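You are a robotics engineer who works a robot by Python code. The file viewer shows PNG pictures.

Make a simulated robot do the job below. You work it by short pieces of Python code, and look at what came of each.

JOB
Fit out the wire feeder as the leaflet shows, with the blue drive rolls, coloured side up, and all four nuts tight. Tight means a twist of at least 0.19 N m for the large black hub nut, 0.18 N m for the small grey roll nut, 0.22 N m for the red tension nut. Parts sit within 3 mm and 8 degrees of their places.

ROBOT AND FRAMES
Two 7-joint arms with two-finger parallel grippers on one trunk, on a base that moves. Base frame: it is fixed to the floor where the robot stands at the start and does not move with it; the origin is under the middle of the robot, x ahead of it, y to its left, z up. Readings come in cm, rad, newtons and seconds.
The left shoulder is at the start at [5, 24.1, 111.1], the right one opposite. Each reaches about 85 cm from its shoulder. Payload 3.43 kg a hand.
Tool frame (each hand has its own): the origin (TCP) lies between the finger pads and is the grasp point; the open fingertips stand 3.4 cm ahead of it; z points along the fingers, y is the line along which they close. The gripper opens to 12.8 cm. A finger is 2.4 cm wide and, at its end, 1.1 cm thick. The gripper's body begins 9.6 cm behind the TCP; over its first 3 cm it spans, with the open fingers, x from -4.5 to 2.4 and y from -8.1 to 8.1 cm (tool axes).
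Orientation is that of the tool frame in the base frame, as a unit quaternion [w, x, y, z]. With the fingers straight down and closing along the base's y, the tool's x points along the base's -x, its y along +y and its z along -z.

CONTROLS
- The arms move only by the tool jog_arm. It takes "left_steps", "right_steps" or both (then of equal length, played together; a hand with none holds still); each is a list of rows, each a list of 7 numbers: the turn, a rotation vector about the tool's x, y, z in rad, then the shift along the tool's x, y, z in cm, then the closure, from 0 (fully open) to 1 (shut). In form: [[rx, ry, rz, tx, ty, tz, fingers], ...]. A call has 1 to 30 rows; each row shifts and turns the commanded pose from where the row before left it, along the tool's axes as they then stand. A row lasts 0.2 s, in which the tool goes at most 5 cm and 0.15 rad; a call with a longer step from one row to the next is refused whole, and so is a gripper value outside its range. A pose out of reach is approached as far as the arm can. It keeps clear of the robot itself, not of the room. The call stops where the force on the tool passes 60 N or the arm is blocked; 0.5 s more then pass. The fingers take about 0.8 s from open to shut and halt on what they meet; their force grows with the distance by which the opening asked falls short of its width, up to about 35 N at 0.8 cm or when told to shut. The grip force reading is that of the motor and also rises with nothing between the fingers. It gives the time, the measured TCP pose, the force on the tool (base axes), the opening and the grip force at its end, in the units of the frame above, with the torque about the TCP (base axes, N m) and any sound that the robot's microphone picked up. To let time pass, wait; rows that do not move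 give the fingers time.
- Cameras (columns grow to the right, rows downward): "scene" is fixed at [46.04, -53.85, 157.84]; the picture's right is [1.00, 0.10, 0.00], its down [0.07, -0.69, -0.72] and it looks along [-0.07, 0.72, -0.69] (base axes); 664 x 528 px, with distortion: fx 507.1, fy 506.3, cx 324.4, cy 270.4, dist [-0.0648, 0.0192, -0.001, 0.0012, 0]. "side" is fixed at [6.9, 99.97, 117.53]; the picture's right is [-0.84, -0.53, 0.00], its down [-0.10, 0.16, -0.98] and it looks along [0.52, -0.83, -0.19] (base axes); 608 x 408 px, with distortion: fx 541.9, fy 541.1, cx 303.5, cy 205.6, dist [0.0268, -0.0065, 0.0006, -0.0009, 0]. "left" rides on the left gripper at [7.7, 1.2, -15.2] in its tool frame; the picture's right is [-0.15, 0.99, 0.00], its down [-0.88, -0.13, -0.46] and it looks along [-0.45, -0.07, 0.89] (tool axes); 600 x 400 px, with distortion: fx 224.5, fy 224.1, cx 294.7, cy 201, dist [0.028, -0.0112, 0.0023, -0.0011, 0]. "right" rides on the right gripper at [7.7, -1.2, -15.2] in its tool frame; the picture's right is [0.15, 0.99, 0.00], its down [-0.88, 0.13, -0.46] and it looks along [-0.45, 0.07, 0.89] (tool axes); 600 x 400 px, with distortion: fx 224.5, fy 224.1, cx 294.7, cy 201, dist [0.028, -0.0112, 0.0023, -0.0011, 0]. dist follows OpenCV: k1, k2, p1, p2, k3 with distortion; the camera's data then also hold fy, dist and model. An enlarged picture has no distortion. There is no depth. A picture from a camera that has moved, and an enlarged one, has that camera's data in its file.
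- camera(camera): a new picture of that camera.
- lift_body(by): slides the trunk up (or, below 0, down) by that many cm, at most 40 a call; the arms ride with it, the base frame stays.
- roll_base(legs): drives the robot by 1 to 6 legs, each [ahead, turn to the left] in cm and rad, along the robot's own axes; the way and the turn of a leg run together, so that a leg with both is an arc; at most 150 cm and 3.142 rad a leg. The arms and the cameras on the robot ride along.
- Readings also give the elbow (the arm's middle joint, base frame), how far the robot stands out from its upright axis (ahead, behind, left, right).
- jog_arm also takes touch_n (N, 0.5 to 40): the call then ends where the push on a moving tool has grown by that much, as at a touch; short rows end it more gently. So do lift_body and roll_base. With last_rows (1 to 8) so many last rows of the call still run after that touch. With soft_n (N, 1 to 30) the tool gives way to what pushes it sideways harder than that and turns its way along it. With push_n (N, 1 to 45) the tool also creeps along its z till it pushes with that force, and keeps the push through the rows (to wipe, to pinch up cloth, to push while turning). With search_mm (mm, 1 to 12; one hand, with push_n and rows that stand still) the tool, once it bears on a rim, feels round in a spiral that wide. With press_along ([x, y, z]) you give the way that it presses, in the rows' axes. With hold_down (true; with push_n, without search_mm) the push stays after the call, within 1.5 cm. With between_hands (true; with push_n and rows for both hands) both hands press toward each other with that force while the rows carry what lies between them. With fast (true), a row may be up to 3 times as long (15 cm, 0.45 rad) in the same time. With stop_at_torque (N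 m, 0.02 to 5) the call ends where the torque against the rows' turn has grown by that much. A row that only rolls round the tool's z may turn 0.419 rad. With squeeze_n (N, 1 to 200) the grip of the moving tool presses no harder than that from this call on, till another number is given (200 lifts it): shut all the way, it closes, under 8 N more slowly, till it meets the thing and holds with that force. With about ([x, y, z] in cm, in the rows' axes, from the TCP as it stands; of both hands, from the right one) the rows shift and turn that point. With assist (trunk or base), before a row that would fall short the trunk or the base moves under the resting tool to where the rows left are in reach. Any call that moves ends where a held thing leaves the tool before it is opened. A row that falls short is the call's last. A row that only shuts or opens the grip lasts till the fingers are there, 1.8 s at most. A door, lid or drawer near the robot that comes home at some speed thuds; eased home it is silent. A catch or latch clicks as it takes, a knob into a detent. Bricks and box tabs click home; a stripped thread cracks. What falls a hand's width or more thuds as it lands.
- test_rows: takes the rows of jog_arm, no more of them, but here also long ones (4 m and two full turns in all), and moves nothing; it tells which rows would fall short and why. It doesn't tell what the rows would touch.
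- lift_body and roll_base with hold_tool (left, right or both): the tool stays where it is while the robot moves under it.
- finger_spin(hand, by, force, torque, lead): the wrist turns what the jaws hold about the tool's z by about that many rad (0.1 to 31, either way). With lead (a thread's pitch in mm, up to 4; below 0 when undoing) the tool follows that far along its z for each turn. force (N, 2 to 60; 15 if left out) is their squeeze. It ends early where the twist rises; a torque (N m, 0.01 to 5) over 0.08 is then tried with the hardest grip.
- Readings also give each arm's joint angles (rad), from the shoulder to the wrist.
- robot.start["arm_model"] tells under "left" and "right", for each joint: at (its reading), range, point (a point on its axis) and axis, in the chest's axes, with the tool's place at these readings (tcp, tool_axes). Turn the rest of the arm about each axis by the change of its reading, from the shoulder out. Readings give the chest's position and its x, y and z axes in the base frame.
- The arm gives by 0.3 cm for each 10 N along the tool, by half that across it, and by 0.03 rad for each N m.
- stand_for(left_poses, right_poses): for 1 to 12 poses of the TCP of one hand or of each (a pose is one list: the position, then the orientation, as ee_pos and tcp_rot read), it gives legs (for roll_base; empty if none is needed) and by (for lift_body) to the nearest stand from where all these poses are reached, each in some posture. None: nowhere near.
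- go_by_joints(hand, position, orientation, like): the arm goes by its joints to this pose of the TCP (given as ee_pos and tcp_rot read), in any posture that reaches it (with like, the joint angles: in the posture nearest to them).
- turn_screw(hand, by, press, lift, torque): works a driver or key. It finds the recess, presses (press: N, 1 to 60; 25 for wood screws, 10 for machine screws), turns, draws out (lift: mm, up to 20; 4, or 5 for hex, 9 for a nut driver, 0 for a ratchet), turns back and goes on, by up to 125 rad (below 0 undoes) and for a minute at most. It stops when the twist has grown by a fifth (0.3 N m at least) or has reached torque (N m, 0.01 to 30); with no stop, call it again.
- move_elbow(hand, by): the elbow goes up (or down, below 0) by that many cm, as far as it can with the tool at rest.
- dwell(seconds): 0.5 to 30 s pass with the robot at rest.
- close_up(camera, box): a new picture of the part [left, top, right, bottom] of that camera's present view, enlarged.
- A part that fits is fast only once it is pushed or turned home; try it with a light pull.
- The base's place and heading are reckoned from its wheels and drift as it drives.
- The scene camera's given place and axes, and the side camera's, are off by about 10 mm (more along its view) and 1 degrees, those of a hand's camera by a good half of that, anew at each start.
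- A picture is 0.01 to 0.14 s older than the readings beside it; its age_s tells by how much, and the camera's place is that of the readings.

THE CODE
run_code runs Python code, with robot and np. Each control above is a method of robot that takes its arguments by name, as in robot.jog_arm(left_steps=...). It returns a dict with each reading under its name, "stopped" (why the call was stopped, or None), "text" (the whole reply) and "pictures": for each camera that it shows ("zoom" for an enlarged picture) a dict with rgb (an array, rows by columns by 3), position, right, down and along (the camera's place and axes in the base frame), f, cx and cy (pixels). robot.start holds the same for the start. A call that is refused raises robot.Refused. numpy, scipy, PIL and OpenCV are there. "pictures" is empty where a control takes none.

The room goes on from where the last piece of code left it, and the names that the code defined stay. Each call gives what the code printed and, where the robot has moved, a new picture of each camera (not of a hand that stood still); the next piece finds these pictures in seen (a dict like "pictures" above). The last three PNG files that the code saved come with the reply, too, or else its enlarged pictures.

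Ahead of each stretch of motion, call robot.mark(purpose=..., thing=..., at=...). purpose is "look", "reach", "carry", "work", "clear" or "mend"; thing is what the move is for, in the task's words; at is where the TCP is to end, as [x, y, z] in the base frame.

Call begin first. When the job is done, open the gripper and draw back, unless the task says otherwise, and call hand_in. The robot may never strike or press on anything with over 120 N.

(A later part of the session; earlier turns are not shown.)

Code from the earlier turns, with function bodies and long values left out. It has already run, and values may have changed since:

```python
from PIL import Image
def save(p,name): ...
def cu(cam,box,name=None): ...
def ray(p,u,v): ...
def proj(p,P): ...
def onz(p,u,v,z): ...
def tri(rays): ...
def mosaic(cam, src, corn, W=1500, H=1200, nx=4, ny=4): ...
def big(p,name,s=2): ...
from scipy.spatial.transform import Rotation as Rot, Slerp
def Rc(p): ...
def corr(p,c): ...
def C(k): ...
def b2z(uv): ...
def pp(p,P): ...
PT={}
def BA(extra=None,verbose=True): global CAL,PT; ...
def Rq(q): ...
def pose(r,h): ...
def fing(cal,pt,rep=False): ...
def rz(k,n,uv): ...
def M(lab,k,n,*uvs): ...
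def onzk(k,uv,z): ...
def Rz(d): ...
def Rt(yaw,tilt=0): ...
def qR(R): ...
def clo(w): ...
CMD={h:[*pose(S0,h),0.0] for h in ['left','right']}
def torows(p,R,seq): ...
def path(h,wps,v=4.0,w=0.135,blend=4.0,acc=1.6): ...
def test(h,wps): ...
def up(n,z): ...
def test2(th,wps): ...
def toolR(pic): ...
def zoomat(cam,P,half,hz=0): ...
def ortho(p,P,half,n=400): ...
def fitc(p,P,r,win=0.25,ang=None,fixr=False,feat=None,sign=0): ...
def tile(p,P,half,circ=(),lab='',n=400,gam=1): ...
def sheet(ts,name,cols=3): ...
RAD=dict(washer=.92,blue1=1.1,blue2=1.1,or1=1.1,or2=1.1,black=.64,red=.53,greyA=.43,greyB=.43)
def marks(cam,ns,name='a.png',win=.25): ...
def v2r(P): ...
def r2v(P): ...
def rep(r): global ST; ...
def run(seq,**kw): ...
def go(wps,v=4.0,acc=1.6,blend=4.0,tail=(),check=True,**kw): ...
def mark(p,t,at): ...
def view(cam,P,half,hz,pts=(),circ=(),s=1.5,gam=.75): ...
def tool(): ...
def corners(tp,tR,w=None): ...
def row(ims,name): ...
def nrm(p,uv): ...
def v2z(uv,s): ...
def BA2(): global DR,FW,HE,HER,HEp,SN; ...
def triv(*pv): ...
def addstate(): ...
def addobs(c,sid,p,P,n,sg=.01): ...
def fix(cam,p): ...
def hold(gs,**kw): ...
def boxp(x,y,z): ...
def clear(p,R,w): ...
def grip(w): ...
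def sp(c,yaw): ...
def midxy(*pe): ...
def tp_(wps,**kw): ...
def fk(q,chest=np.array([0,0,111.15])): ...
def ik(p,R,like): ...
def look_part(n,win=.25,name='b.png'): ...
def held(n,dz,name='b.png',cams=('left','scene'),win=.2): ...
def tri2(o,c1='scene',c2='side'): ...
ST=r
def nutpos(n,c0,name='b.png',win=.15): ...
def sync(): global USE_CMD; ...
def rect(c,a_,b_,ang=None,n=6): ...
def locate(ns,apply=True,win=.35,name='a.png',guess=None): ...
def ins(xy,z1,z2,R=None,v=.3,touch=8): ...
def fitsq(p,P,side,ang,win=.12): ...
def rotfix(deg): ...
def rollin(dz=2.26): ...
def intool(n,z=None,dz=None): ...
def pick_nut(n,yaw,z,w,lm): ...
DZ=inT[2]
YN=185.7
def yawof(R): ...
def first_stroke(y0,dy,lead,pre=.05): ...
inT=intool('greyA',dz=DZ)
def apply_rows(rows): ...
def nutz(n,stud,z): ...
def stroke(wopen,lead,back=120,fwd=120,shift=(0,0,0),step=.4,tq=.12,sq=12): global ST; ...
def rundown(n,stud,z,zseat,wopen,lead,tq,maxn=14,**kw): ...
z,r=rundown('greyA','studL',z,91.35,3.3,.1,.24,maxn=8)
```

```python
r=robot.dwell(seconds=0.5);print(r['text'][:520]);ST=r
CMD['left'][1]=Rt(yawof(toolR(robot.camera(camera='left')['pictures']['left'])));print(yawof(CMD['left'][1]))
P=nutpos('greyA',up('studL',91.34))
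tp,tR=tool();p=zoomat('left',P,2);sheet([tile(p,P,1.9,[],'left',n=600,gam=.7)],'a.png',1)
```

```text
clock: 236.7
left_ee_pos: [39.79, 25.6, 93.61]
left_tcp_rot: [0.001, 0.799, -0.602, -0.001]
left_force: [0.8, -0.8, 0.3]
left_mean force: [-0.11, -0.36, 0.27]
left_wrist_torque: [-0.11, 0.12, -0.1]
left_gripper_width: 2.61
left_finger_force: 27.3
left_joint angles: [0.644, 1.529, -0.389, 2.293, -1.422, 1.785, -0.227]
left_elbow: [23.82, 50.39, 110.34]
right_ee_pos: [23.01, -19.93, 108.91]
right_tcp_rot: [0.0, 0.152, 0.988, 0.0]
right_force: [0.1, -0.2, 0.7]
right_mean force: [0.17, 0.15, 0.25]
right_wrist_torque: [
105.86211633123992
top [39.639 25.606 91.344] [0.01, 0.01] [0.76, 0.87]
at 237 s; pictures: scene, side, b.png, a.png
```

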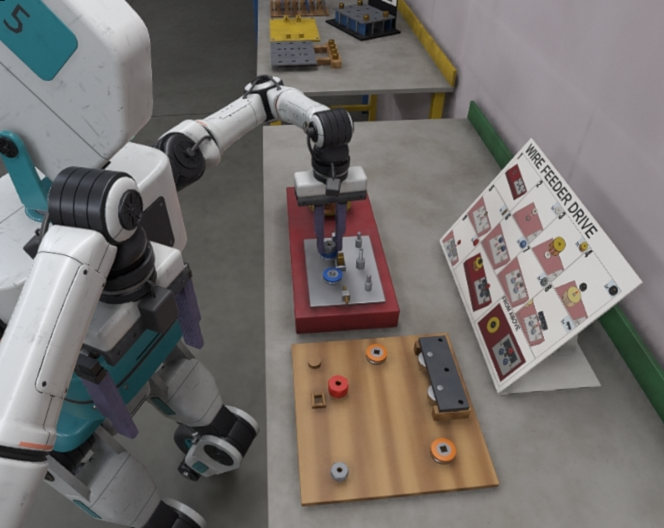

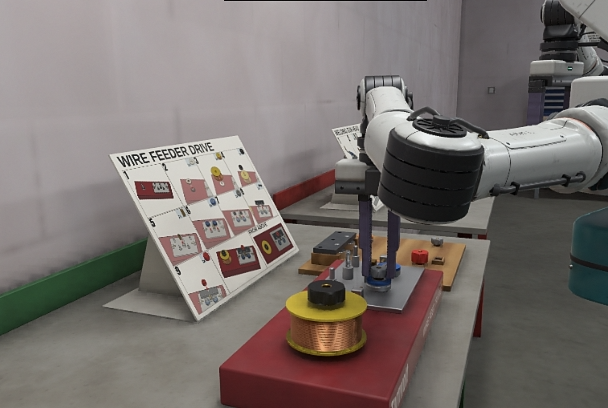

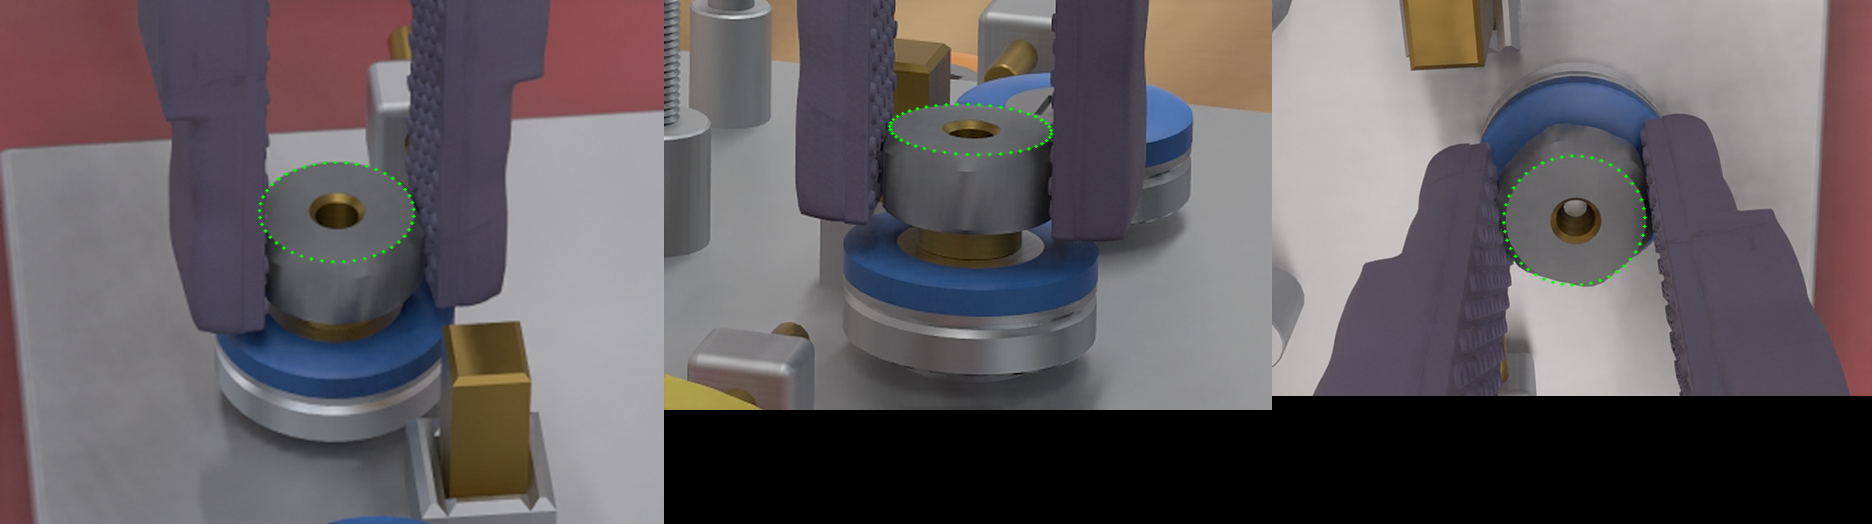

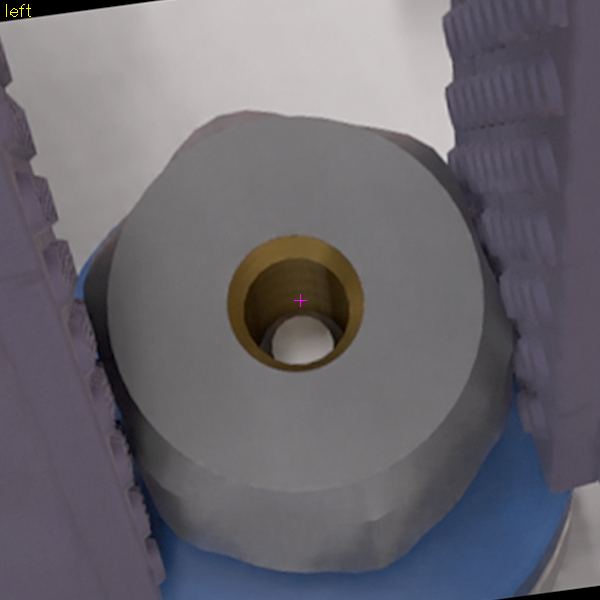

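```python
def final_twist(target,step=.012,maxn=25):
    global ST
    for i in range(maxn):
        rows=[[0,0,step,0,0,0,1.]];r=robot.jog_arm(left_steps=rows);apply_rows(np.array(rows));ST=r
        print('t',r['clock'],r['stopped'],'yaw',round(yawof(Rq(r['left_tcp_rot'])),1),'T',r['left_wrist_torque'],'w',r['left_gripper_width'],[l for l in r['text'].split('\n') if not l.startswith(('clock','left','right','trunk','robot x','stands','chest'))])
        if r['left_wrist_torque'][2]>=target: break
    return r
r=final_twist(.25,maxn=8)
```

```text
t 237.1 None yaw 105.8 T [-0.01, 0.05, 0.2] w 2.58 []
t 237.5 None yaw 105.1 T [-0.02, -0.02, 0.23] w 2.56 []
t 237.9 None yaw 104.2 T [0.01, 0.01, 0.2] w 2.56 []
t 238.6 None yaw 103.6 T [0.03, -0.1, 0.18] w 2.56 []
t 239.0 None yaw 102.9 T [-0.01, 0.02, 0.19] w 2.56 []
t 239.3 None yaw 102.3 T [0.01, 0.03, 0.17] w 2.55 []
t 239.7 None yaw 101.6 T [0.0, 0.03, 0.18] w 2.55 []
t 240.1 None yaw 100.6 T [0.03, -0.01, 0.11] w 2.58 []
at 240 s; pictures: scene, left, side
```

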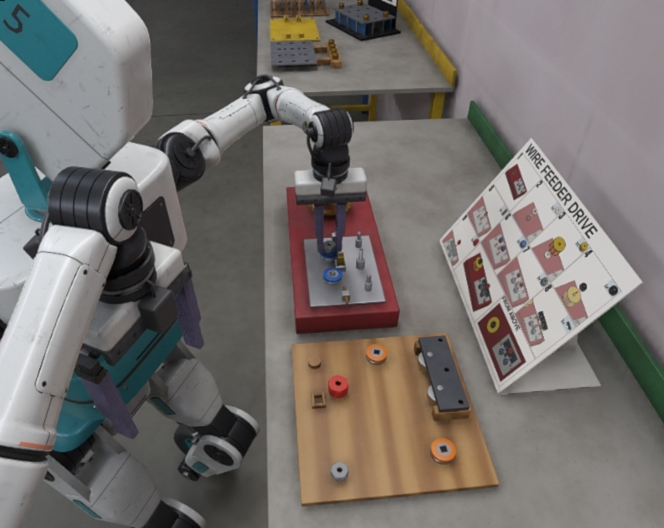

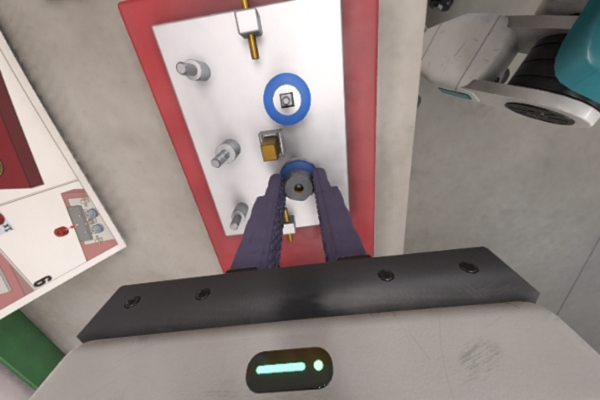

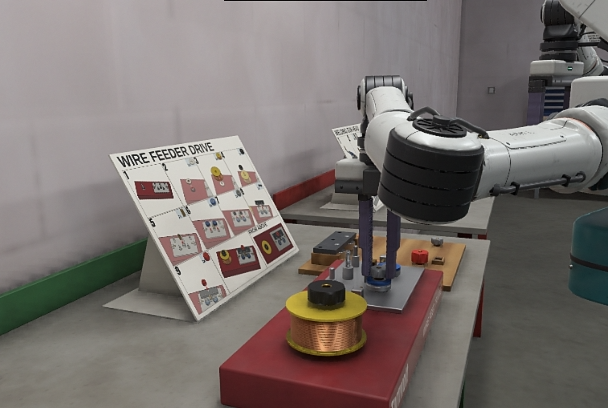

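```python
t0=np.array(Image.open('a.png'));p=zoomat('left',P,2);t1=tile(p,P,1.9,[],'left',n=600,gam=.7);row([t0,t1],'c.png')
print(ST['left_finger_force'],ST['left_force'])
```

```text
26.2 [-0.9, 0.4, -0.1]
at 240 s; pictures: c.png
```

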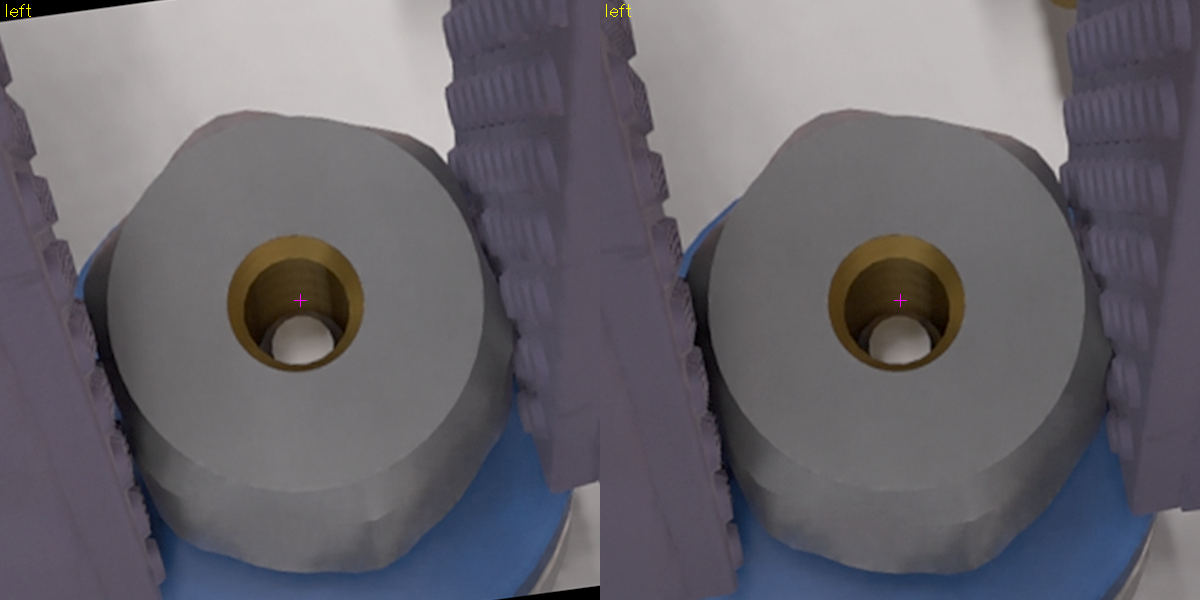

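```python
rows=[[0,0,0,0,0,0,1.]]+[[0,0,.08,0,0,0,1.]]*6
r=robot.jog_arm(left_steps=rows,squeeze_n=200,stop_at_torque=.22);ST=r
CMD['left'][1]=Rt(yawof(toolR(robot.camera(camera='left')['pictures']['left'])));rep(r);print(yawof(CMD['left'][1]))
p=zoomat('left',P,2);t2=tile(p,P,1.9,[],'left',n=600,gam=.7);row([t1,t2],'c.png')
```

```text
t 241.6 stop: stopped in row 5 (left hand): the torque grew by the amount asked; the commanded pose is now the measured one | pos [39.78 25.62 93.61] err [0.031 0.278 0.112] roterr(deg) [ 0.162 -0.006  0.012] 
  F [0.2, 1.4, 0.4] T [0.13, 0.09, -0.24] w 2.53 gf 33.2 q [0.637, 1.531, -0.384, 2.297, -1.424, 1.784, -0.574] chest [-0.1, 0.05, 111.23]
  > left joints allow a turn about the tool's z of: [2.443, -3.491]
  > stopped in row 5 (left hand): the torque grew by the amount asked; the commanded pose is now the measured one
85.85371139328987
at 242 s; pictures: scene, left, side, c.png
```

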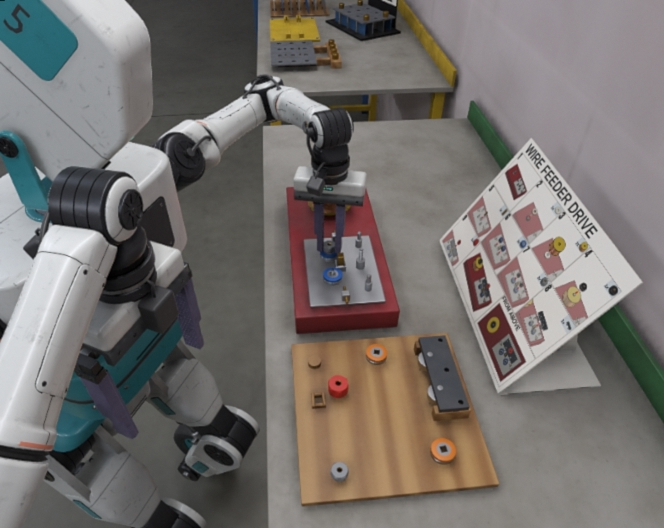

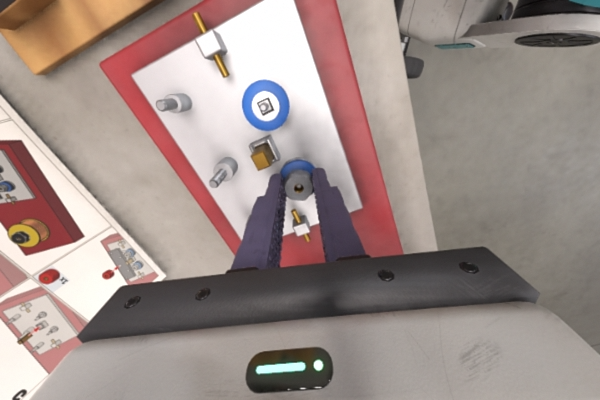

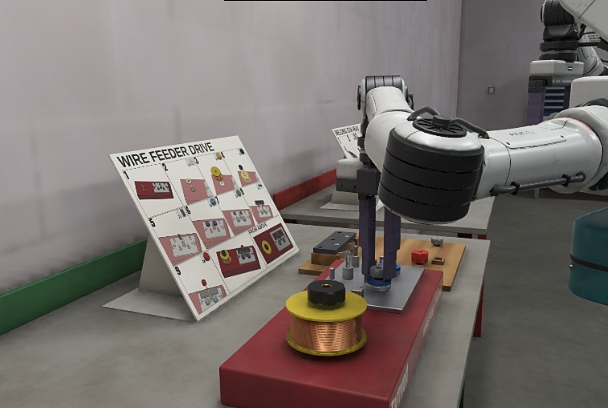

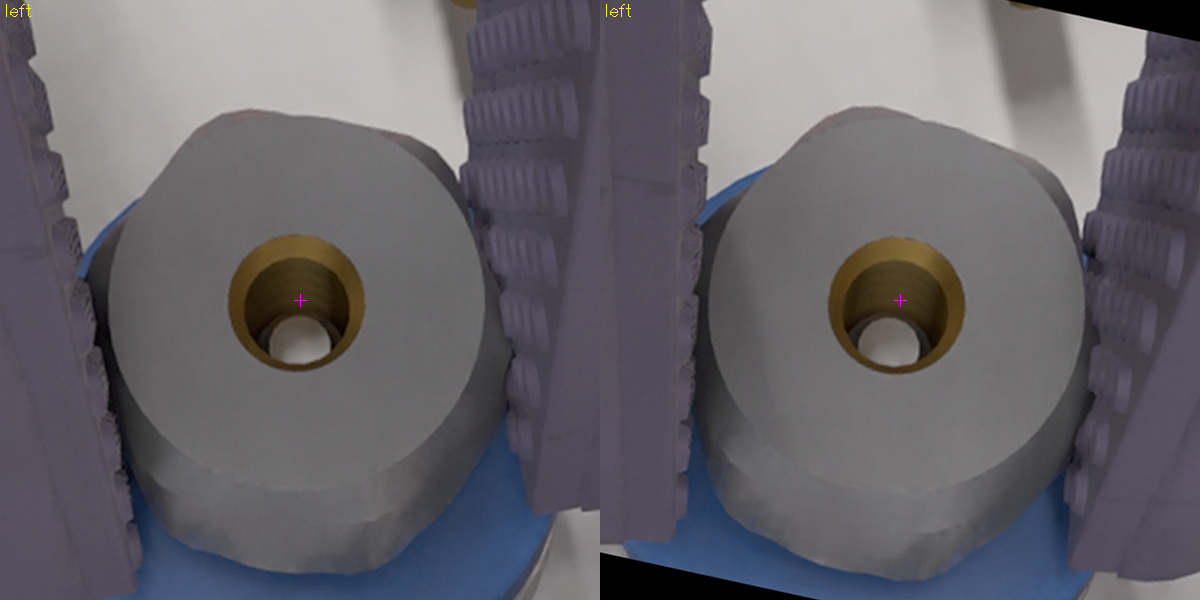

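```python
mark('clear','grey roll nut',up(CMD['left'][0],98))
hold([clo(3.7)])
CMD['left'][0]=v2r(up('studL',93.6));c0=CMD['left'][0].copy()
GB=v2r(PT['greyB'])
w=[(up(c0,98.6),None,clo(3.7)),(up(GB,97)+[-.5,5,0],Rt(122),clo(4.4)),(up(GB+[.1,-.1,0],90.2),Rt(123.7),clo(4.4))]
print(tp_(w+[(up(GB,87.2),None,None)],acc=1.2,blend=2.5))
mark('reach','second grey roll nut',up(GB,87.2))
r=go(w,blend=2.5,acc=1.2)
x=locate(['greyB','or2'],win=.45)
```

```text
t 242.2 stop: None | pos [39.78 25.61 93.61] err [0.031 0.268 0.112] roterr(deg) [0.006 0.162 0.498] 
  F [0.3, -0.3, 0.2] T [0.02, -0.03, 0.01] w 3.74 gf 0.0 q [0.637, 1.531, -0.384, 2.297, -1.424, 1.784, -0.567] chest [-0.11, 0.05, 111.23]
  > left joints allow a turn about the tool's z of: [2.443, -3.491]
(18, 'every row is in reach')
t 246.1 stop: None | pos [ 45.54 -18.87  90.01] err [ 0.531  0.159 -0.19 ] roterr(deg) [ 0.256 -0.007  0.351] 
  F [0.2, 0.2, 0.1] T [-0.05, -0.02, 0.03] w 4.34 gf 0.0 q [1.616, 0.017, -1.55, 1.203, -1.536, 1.611, 0.517] chest [-0.11, 0.04, 111.21]
  > left joints allow a turn about the tool's z of: [3.491, -2.443]
tool offset [ 0.357  0.115 -0.104] rot [-0.008  0.02  -0.065] rms mm 0.01
rot vs cmd [0.208 0.063 0.212]
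at 246 s; pictures: scene, left, side, a.png
```

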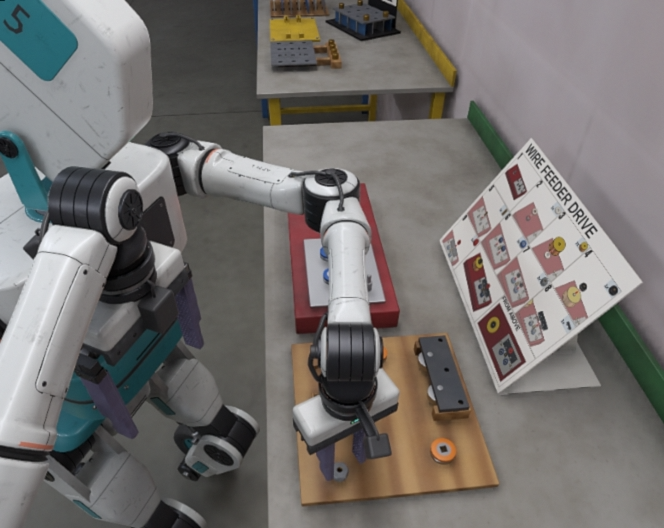

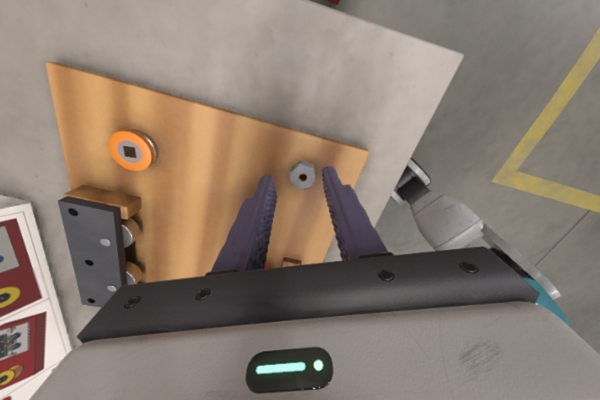

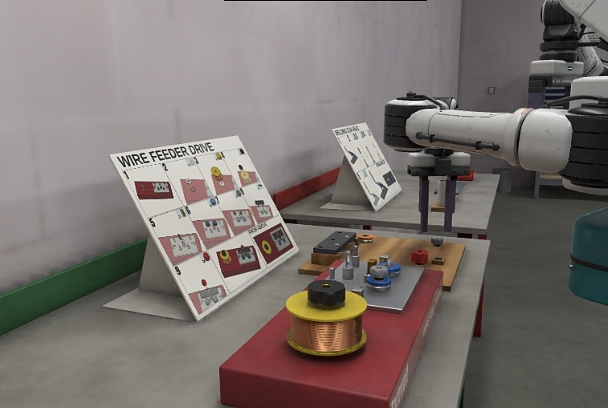

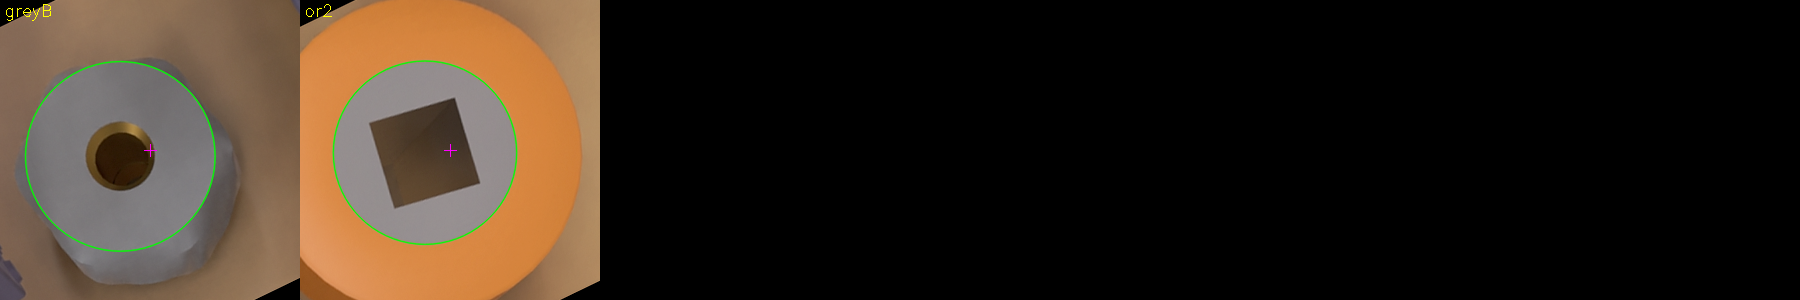

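```python
rotfix([.25,0,.3])
def pick_nut(n,yaw,z,w,lm):
    G=v2r(PT[n]);d=(G-CMD['left'][0])*[1,1,0];G=G-d/np.linalg.norm(d)*min(.08,.35*np.linalg.norm(d))
    go([(up(G,z+1.8),Rt(yaw),clo(w+.2)),(up(G,z),Rt(yaw),clo(w))],v=1.5,acc=.7,blend=.5)
    locate(lm,win=.25,name='c.png');v=intool(n,z=PT[n][2]);assert np.linalg.norm(v[:2])<.3
    p=CMD['left'][0]+CMD['left'][1]@[v[0]*.6,v[1]*.6,0];R=CMD['left'][1]
    r=run([(p,R,clo(w-.4)),(p,R,1),(p,R,1)],squeeze_n=20)
    return intool(n,z=PT[n][2])
inT=pick_nut('greyB',123.7,87.2,4.0,['greyB','or2'])
assert abs(ST['left_gripper_width']-2.61)<.12
DZ=inT[2];YN=135.7
T=v2r(PT['studR'])-Rt(YN)@inT-[.15,0,0];c0=CMD['left'][0]
mark('carry','second grey roll nut',up(T,91.7+DZ))
r=go([(up(c0,97.5),None,1),(up(T,98.7),Rt(YN),1),(up(T,93.15+DZ),Rt(YN),1)],blend=5,acc=1.2)
inT=intool('greyB',dz=DZ)
P=nutpos('greyB',up('studR',93.0),win=.25);print(P-PT['studR'])
```

```text
t 247.3 stop: None | pos [ 44.98 -18.77  87.23] err [-0.009  0.156  0.03 ] roterr(deg) [-0.31  -0.094  0.249] 
  F [0.6, 0.0, 0.1] T [-0.03, -0.04, -0.02] w 4.03 gf 0.0 q [1.569, 0.033, -1.578, 1.241, -1.571, 1.557, 0.538] chest [-0.1, 0.04, 111.21]
  > left joints allow a turn about the tool's z of: [3.491, -2.443]
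tool offset [-0.07   0.111 -0.084] rot [-0.017  0.051 -0.103] rms mm 0.02
rot vs cmd [-0.232 -0.022  0.17 ]
in tool [0.08  0.07  2.169] 1.196 0.9111111111111111
t 248.9 stop: None | pos [ 45.05 -18.91  87.19] err [ 0.14  -0.032  0.074] roterr(deg) [-0.31  -0.094  0.249] 
  F [-0.1, 0.1, -0.1] T [0.01, 0.04, -0.01] w 2.59 gf 19.9 q [1.571, 0.026, -1.578, 1.232, -1.569, 1.559, 0.536] chest [-0.11, 0.05, 111.21]
  > left joints allow a turn about the tool's z of: [3.491, -2.443]
in tool [-0.027 -0.002  2.168] 1.189 0.9222222222222223
t 252.6 stop: None | pos [40.77 18.34 95.23] err [-0.118 -0.158 -0.088] roterr(deg) [ 0.043  0.106 -0.111] 
  F [-0.9, -0.8, -0.1] T [-0.01, 0.01, -0.03] w 2.58 gf 21.2 q [1.628, 1.279, -1.339, 2.25, -1.375, 1.784, 0.527] chest [-0.1, 0.05, 111.21]
  > left joints allow a turn about the tool's z of: [3.491, -2.443]
in tool [-0.028 -0.003  2.168] 1.191 0.8777777777777778
top [40.764 18.54  92.929] [0.12, 0.12] [0.31, 0.54]
[-0.166 -0.222  2.248]
at 253 s; pictures: scene, left, side, c.png, b.png
```

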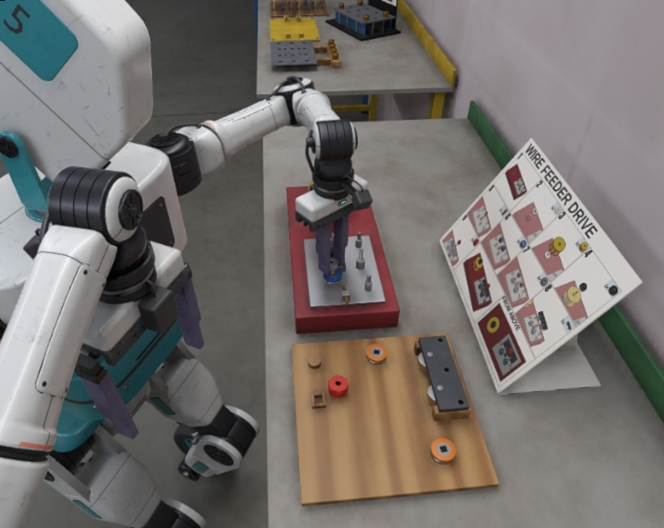

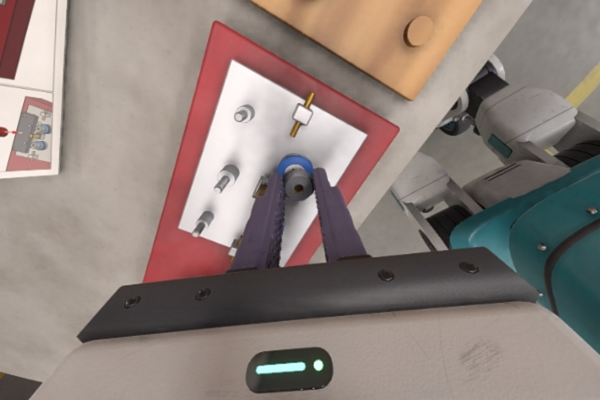

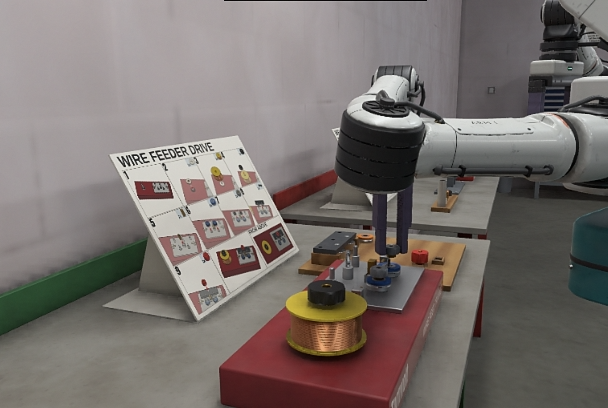

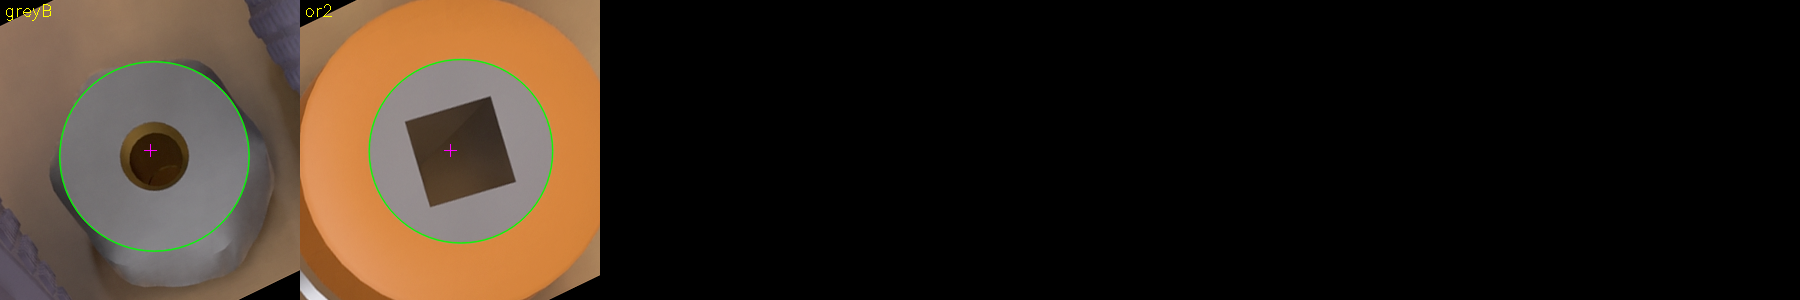

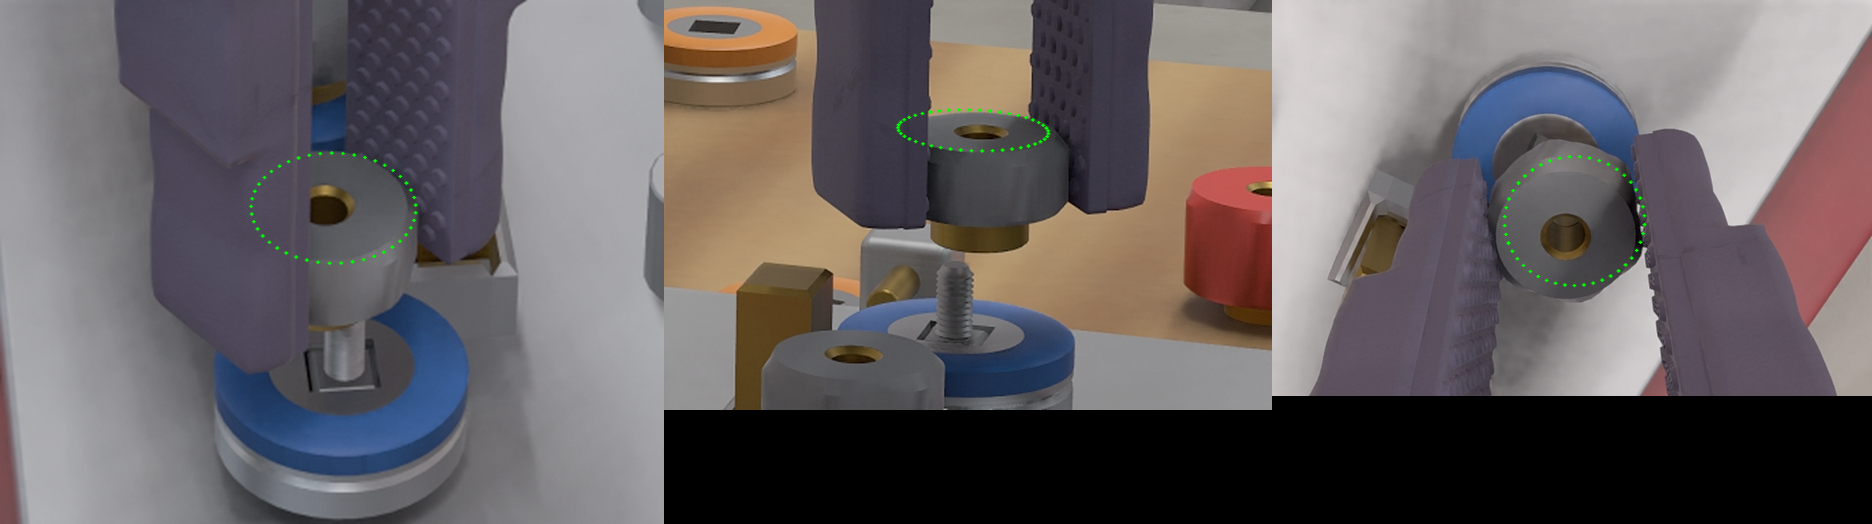

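```python
P=nutpos('greyB',[40.64,18.55,92.92],win=.12);print(P-PT['studR'])
x=locate(['studC','pinL','pinR'],guess=(.15,.2),apply=False)
tp,tR=tool();print(tp+x[:3]+tR@intool('greyB',dz=2.27)-PT['studR'])
```

```text
top [40.621 18.574 92.928] [0.01, 0.01] [0.58, 0.7]
[-0.309 -0.189  2.247]
skip pinR 0.32446831267957943 0.7111111111111111
tool offset [-0.117 -0.222 -0.097] rot [-0.006  0.011  0.042] rms mm 0.01
rot vs cmd [ 0.09   0.092 -0.003]
in tool [-0.072 -0.013  2.27 ] 1.196 0.8666666666666667
[-0.294 -0.18   2.27 ]
at 253 s; pictures: b.png, a.png
```

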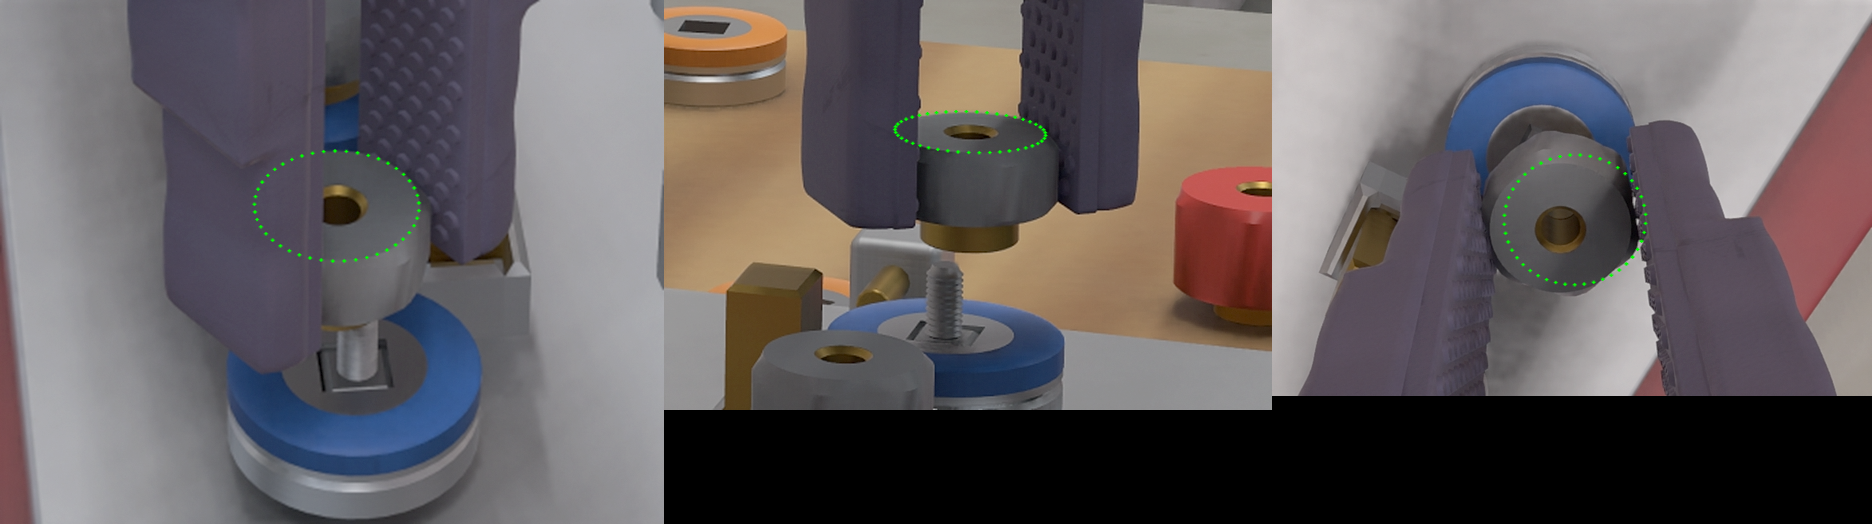

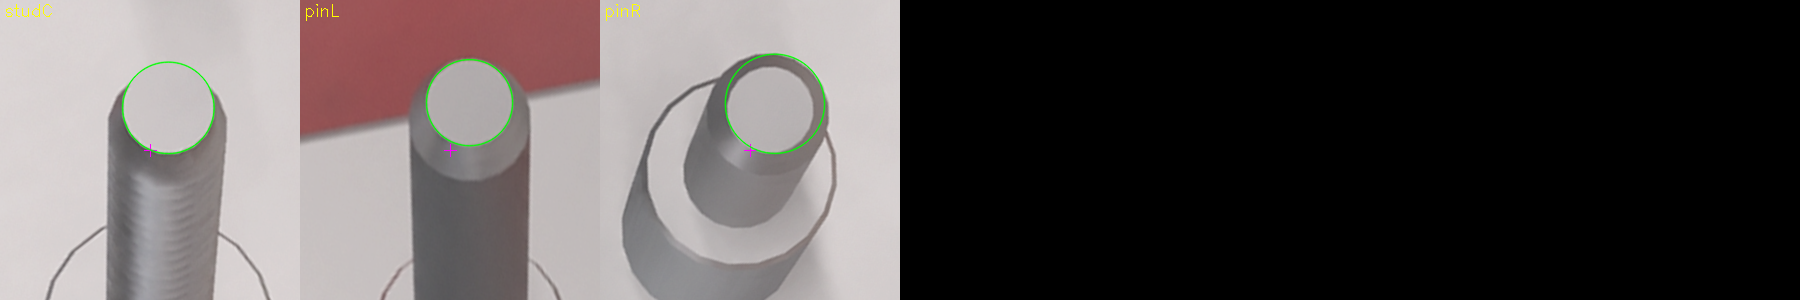

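```python
DZ=2.28;inT=np.array([-.076,-.013,DZ])
CMD['left'][0]=v2r(P)-CMD['left'][1]@inT
c0=CMD['left'][0]+[.265,.15,0]
r=ins(c0,c0[2]-.1,91.35+DZ,v=.18,touch=5)
P=nutpos('greyB',up('studR',r['left_ee_pos'][2]-DZ+.05),win=.12);print(P-PT['studR'])
```

```text
t 255.3 stop: stopped in row 10 (left hand): the force on the tool changed by as much as was asked; the commanded pose now lies on the row's line, as far along as the tool got | pos [41.15 18.66 93.93] err [0.129 0.241 0.3  ] roterr(deg) [ 0.106 -0.043  0.101] 
  F [-0.9, -0.2, 0.4] T [0.04, 0.0, 0.01] w 2.58 gf 20.6 q [1.597, 1.29, -1.353, 2.251, -1.41, 1.756, 0.511] chest [-0.11, 0.04, 111.2]
  > left joints allow a turn about the tool's z of: [3.491, -2.443]
  > stopped in row 10 (left hand): the force on the tool changed by as much as was asked; the commanded pose now lies on the row's line, as far along as the tool got
top [40.932 18.749 91.694] [0.01, 0.01] [0.67, 0.61]
[ 0.001 -0.013  1.012]
at 255 s; pictures: scene, left, side, b.png
```

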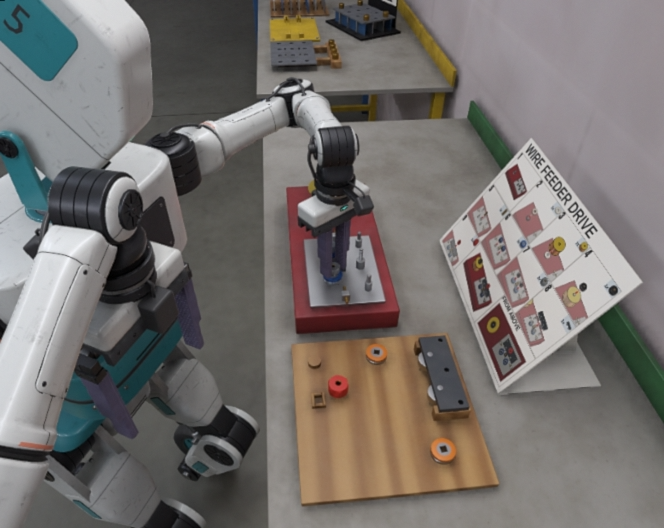

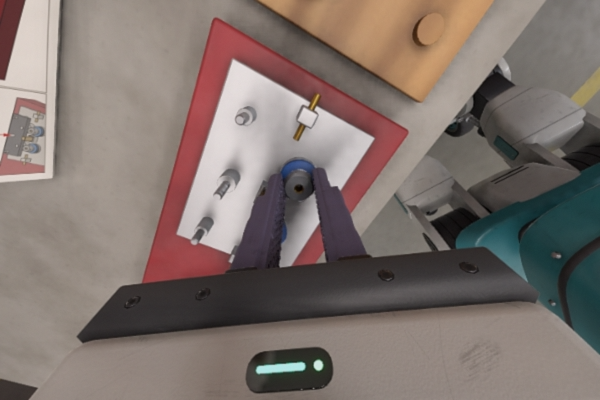

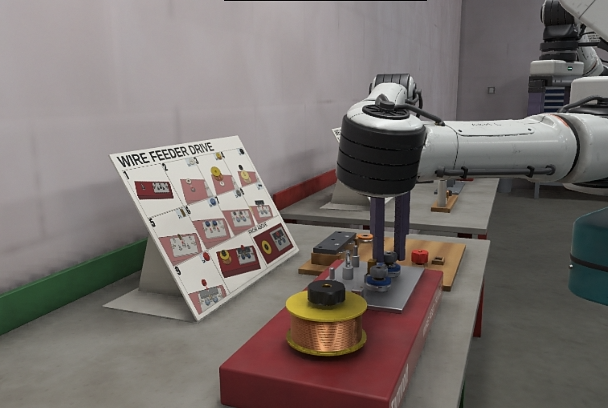

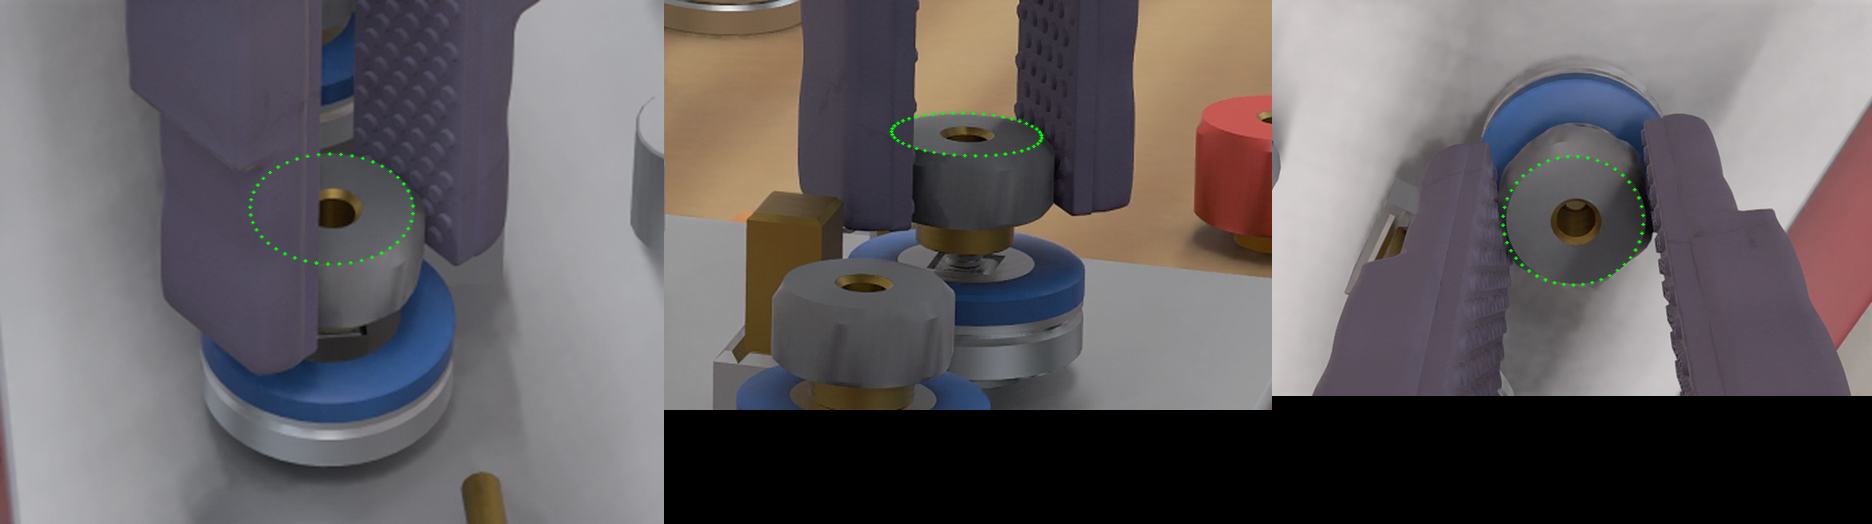

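```python
def stroke(wopen,lead,back=120,fwd=120,shift=(0,0,0),step=.4,tq=.14,sq=12):
    global ST
    b_=np.radians(back);f=np.radians(fwd);g=clo(wopen);s=CMD['left'][1].T@np.array(shift,float)
    nb=int(np.ceil((b_-.14)/.41));rows=[[0,0,0,0,0,0,g],[0,0,-.14,*map(float,s),g]]+[[0,0,-(b_-.14)/nb,0,0,0,g]]*nb+[[0,0,0,0,0,0,1]]
    dz=lead*fwd/360
    if step>.15: nf=int(np.ceil((f-.14)/step));rows+=[[0,0,.14,0,0,dz,1]]+[[0,0,(f-.14)/nf,0,0,0,1]]*nf
    else: nf=int(np.ceil(f/step));rows+=[[0,0,f/nf,0,0,dz/nf,1]]*nf
    r=robot.jog_arm(left_steps=[[float(v) for v in w] for w in rows],stop_at_torque=tq,squeeze_n=sq);ST=r;apply_rows(np.array(rows,float))
    if r['stopped']: CMD['left'][1]=Rt(yawof(Rq(r['left_tcp_rot'])))
    print('t',r['clock'],r['stopped'],'yaw',round(yawof(Rq(r['left_tcp_rot'])),1),'F',r['left_force'],'T',r['left_wrist_torque'],'w',r['left_gripper_width'],[l for l in r['text'].split('\n') if not l.startswith(('clock','left','right','trunk','robot x','stands','chest','stopped'))]);return r
CMD['left'][0]=v2r(P)-CMD['left'][1]@inT
mark('work','second grey roll nut',up(CMD['left'][0],91.35+DZ))
r=first_stroke(YN,120,.1)
for i in range(8):
    if r['stopped'] or r['left_force'][2]>6: break
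    r=stroke(3.3,.1,shift=CMD['left'][1]@[inT[0]*.7,0,0] if i==0 else (0,0,0))
intool('greyB',dz=DZ)
P=nutpos('greyB',up('studR',91.39),win=.1)
```

```text
t 258.6 stop: None | pos [41.05 18.65 93.87] err [ 0.105  0.153 -0.02 ] roterr(deg) [-0.145  0.211  0.171] 
  F [-0.7, 0.1, -0.4] T [0.03, -0.03, 0.05] w 2.58 gf 20.5 q [1.494, 1.288, -1.244, 2.253, -1.422, 1.778, -1.58] chest [-0.07, 0.0, 111.2]
  > left joints allow a turn about the tool's z of: [1.396, -4.538]
t 263.3 None yaw 15.4 F [-1.7, 3.0, 0.7] T [0.2, 0.08, 0.02] w 2.64 []
t 268.0 None yaw 15.6 F [-0.6, 3.3, 0.9] T [0.03, -0.02, 0.05] w 2.64 []
t 272.7 None yaw 15.9 F [0.7, 2.8, 0.0] T [0.08, 0.06, 0.0] w 2.64 []
t 277.6 None yaw 15.7 F [-2.6, 1.8, -0.2] T [-0.06, 0.02, 0.04] w 2.64 []
t 282.2 None yaw 16.0 F [-1.6, 2.1, 0.5] T [-0.05, -0.01, -0.02] w 2.64 []
t 286.7 None yaw 15.9 F [0.1, -1.1, -0.1] T [0.05, 0.09, -0.01] w 2.64 []
t 291.1 None yaw 15.7 F [-2.5, 1.5, 1.5] T [-0.04, 0.03, 0.0] w 2.64 []
t 295.6 None yaw 15.6 F [-0.5, 2.5, -0.2] T [0.02, -0.02, 0.02] w 2.64 []
in tool [-0.031 -0.005  2.28 ] 1.192 0.8555555555555555
top [40.934 18.768 91.454] [0.01, 0.01] [0.46, 0.29]
at 296 s; pictures: scene, left, side, b.png
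```

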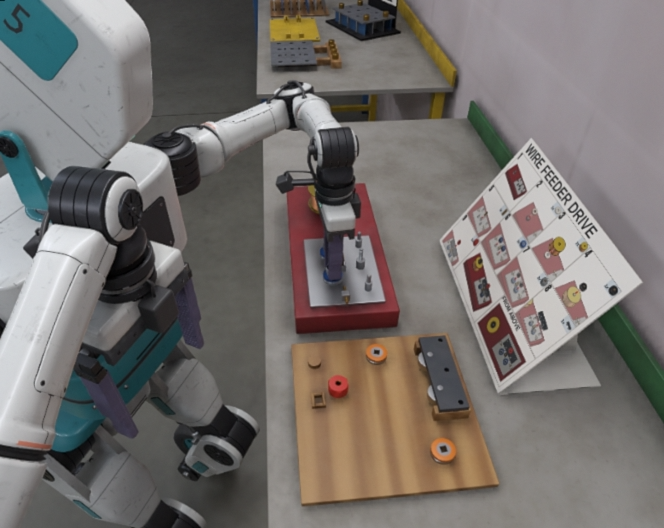

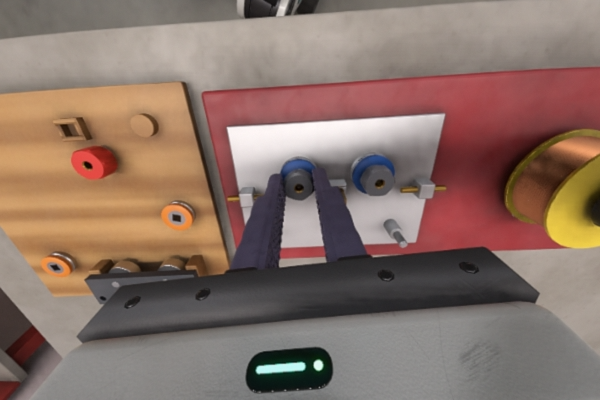

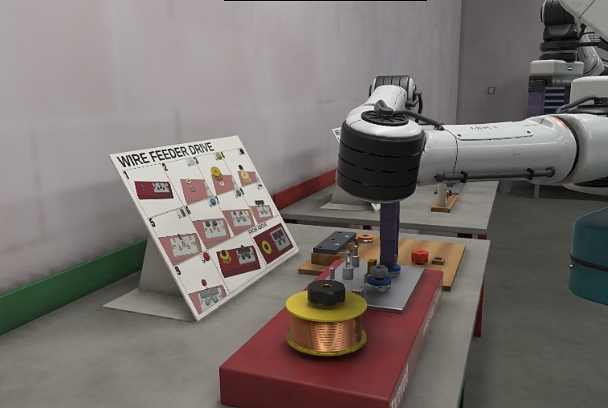

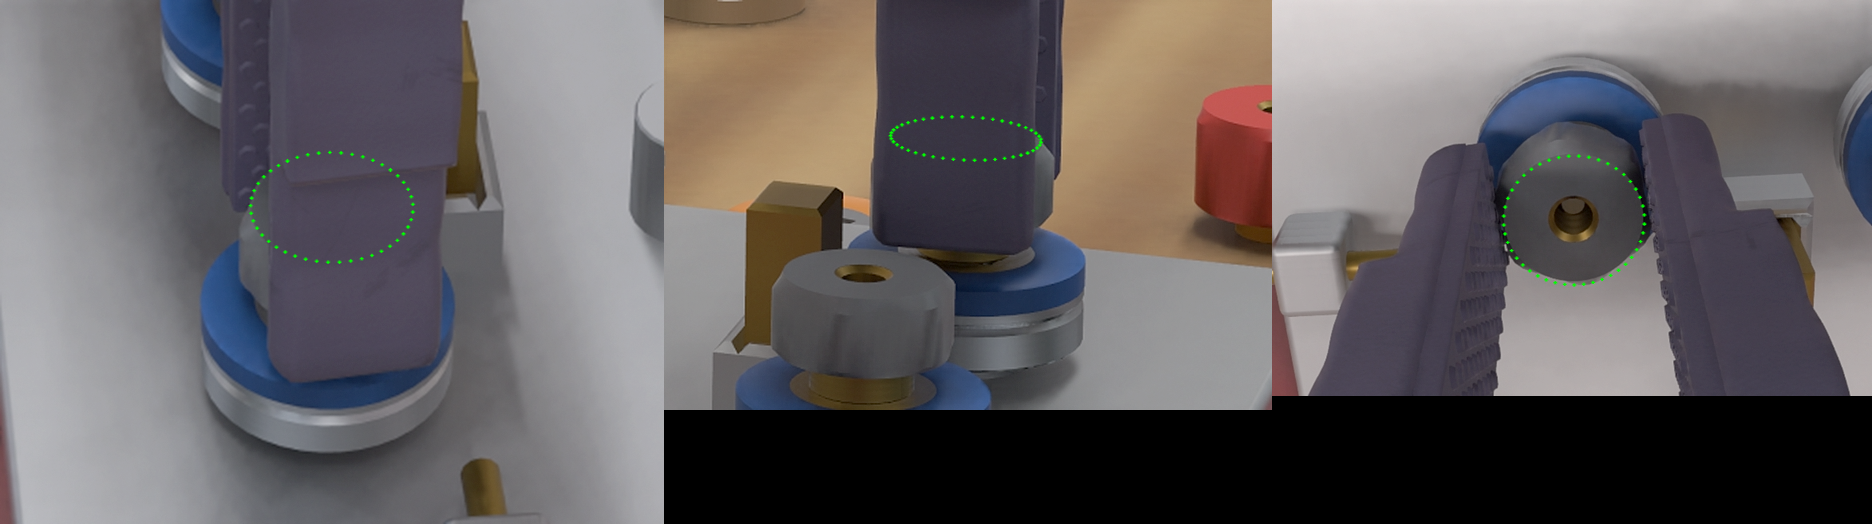

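```python
for i in range(3):
    r=stroke(3.3,.1,step=.1,tq=.28,sq=200)
    if r['stopped'] or r['left_wrist_torque'][2]>.15: break
P=nutpos('greyB',up('studR',91.35),win=.1)
```

```text
t 302.8 None yaw 15.9 F [-2.9, -0.2, 0.7] T [-0.04, -0.03, 0.06] w 2.62 []
t 309.3 stopped in row 23 (left hand): the torque grew by the amount asked; the commanded pose is now the measured one yaw 54.0 F [0.2, 0.9, -0.7] T [-0.01, 0.06, -0.23] w 2.62 []
top [40.938 18.76  91.336] [0.0, 0.0] [0.62, 0.54]
at 309 s; pictures: scene, left, side, b.png
```

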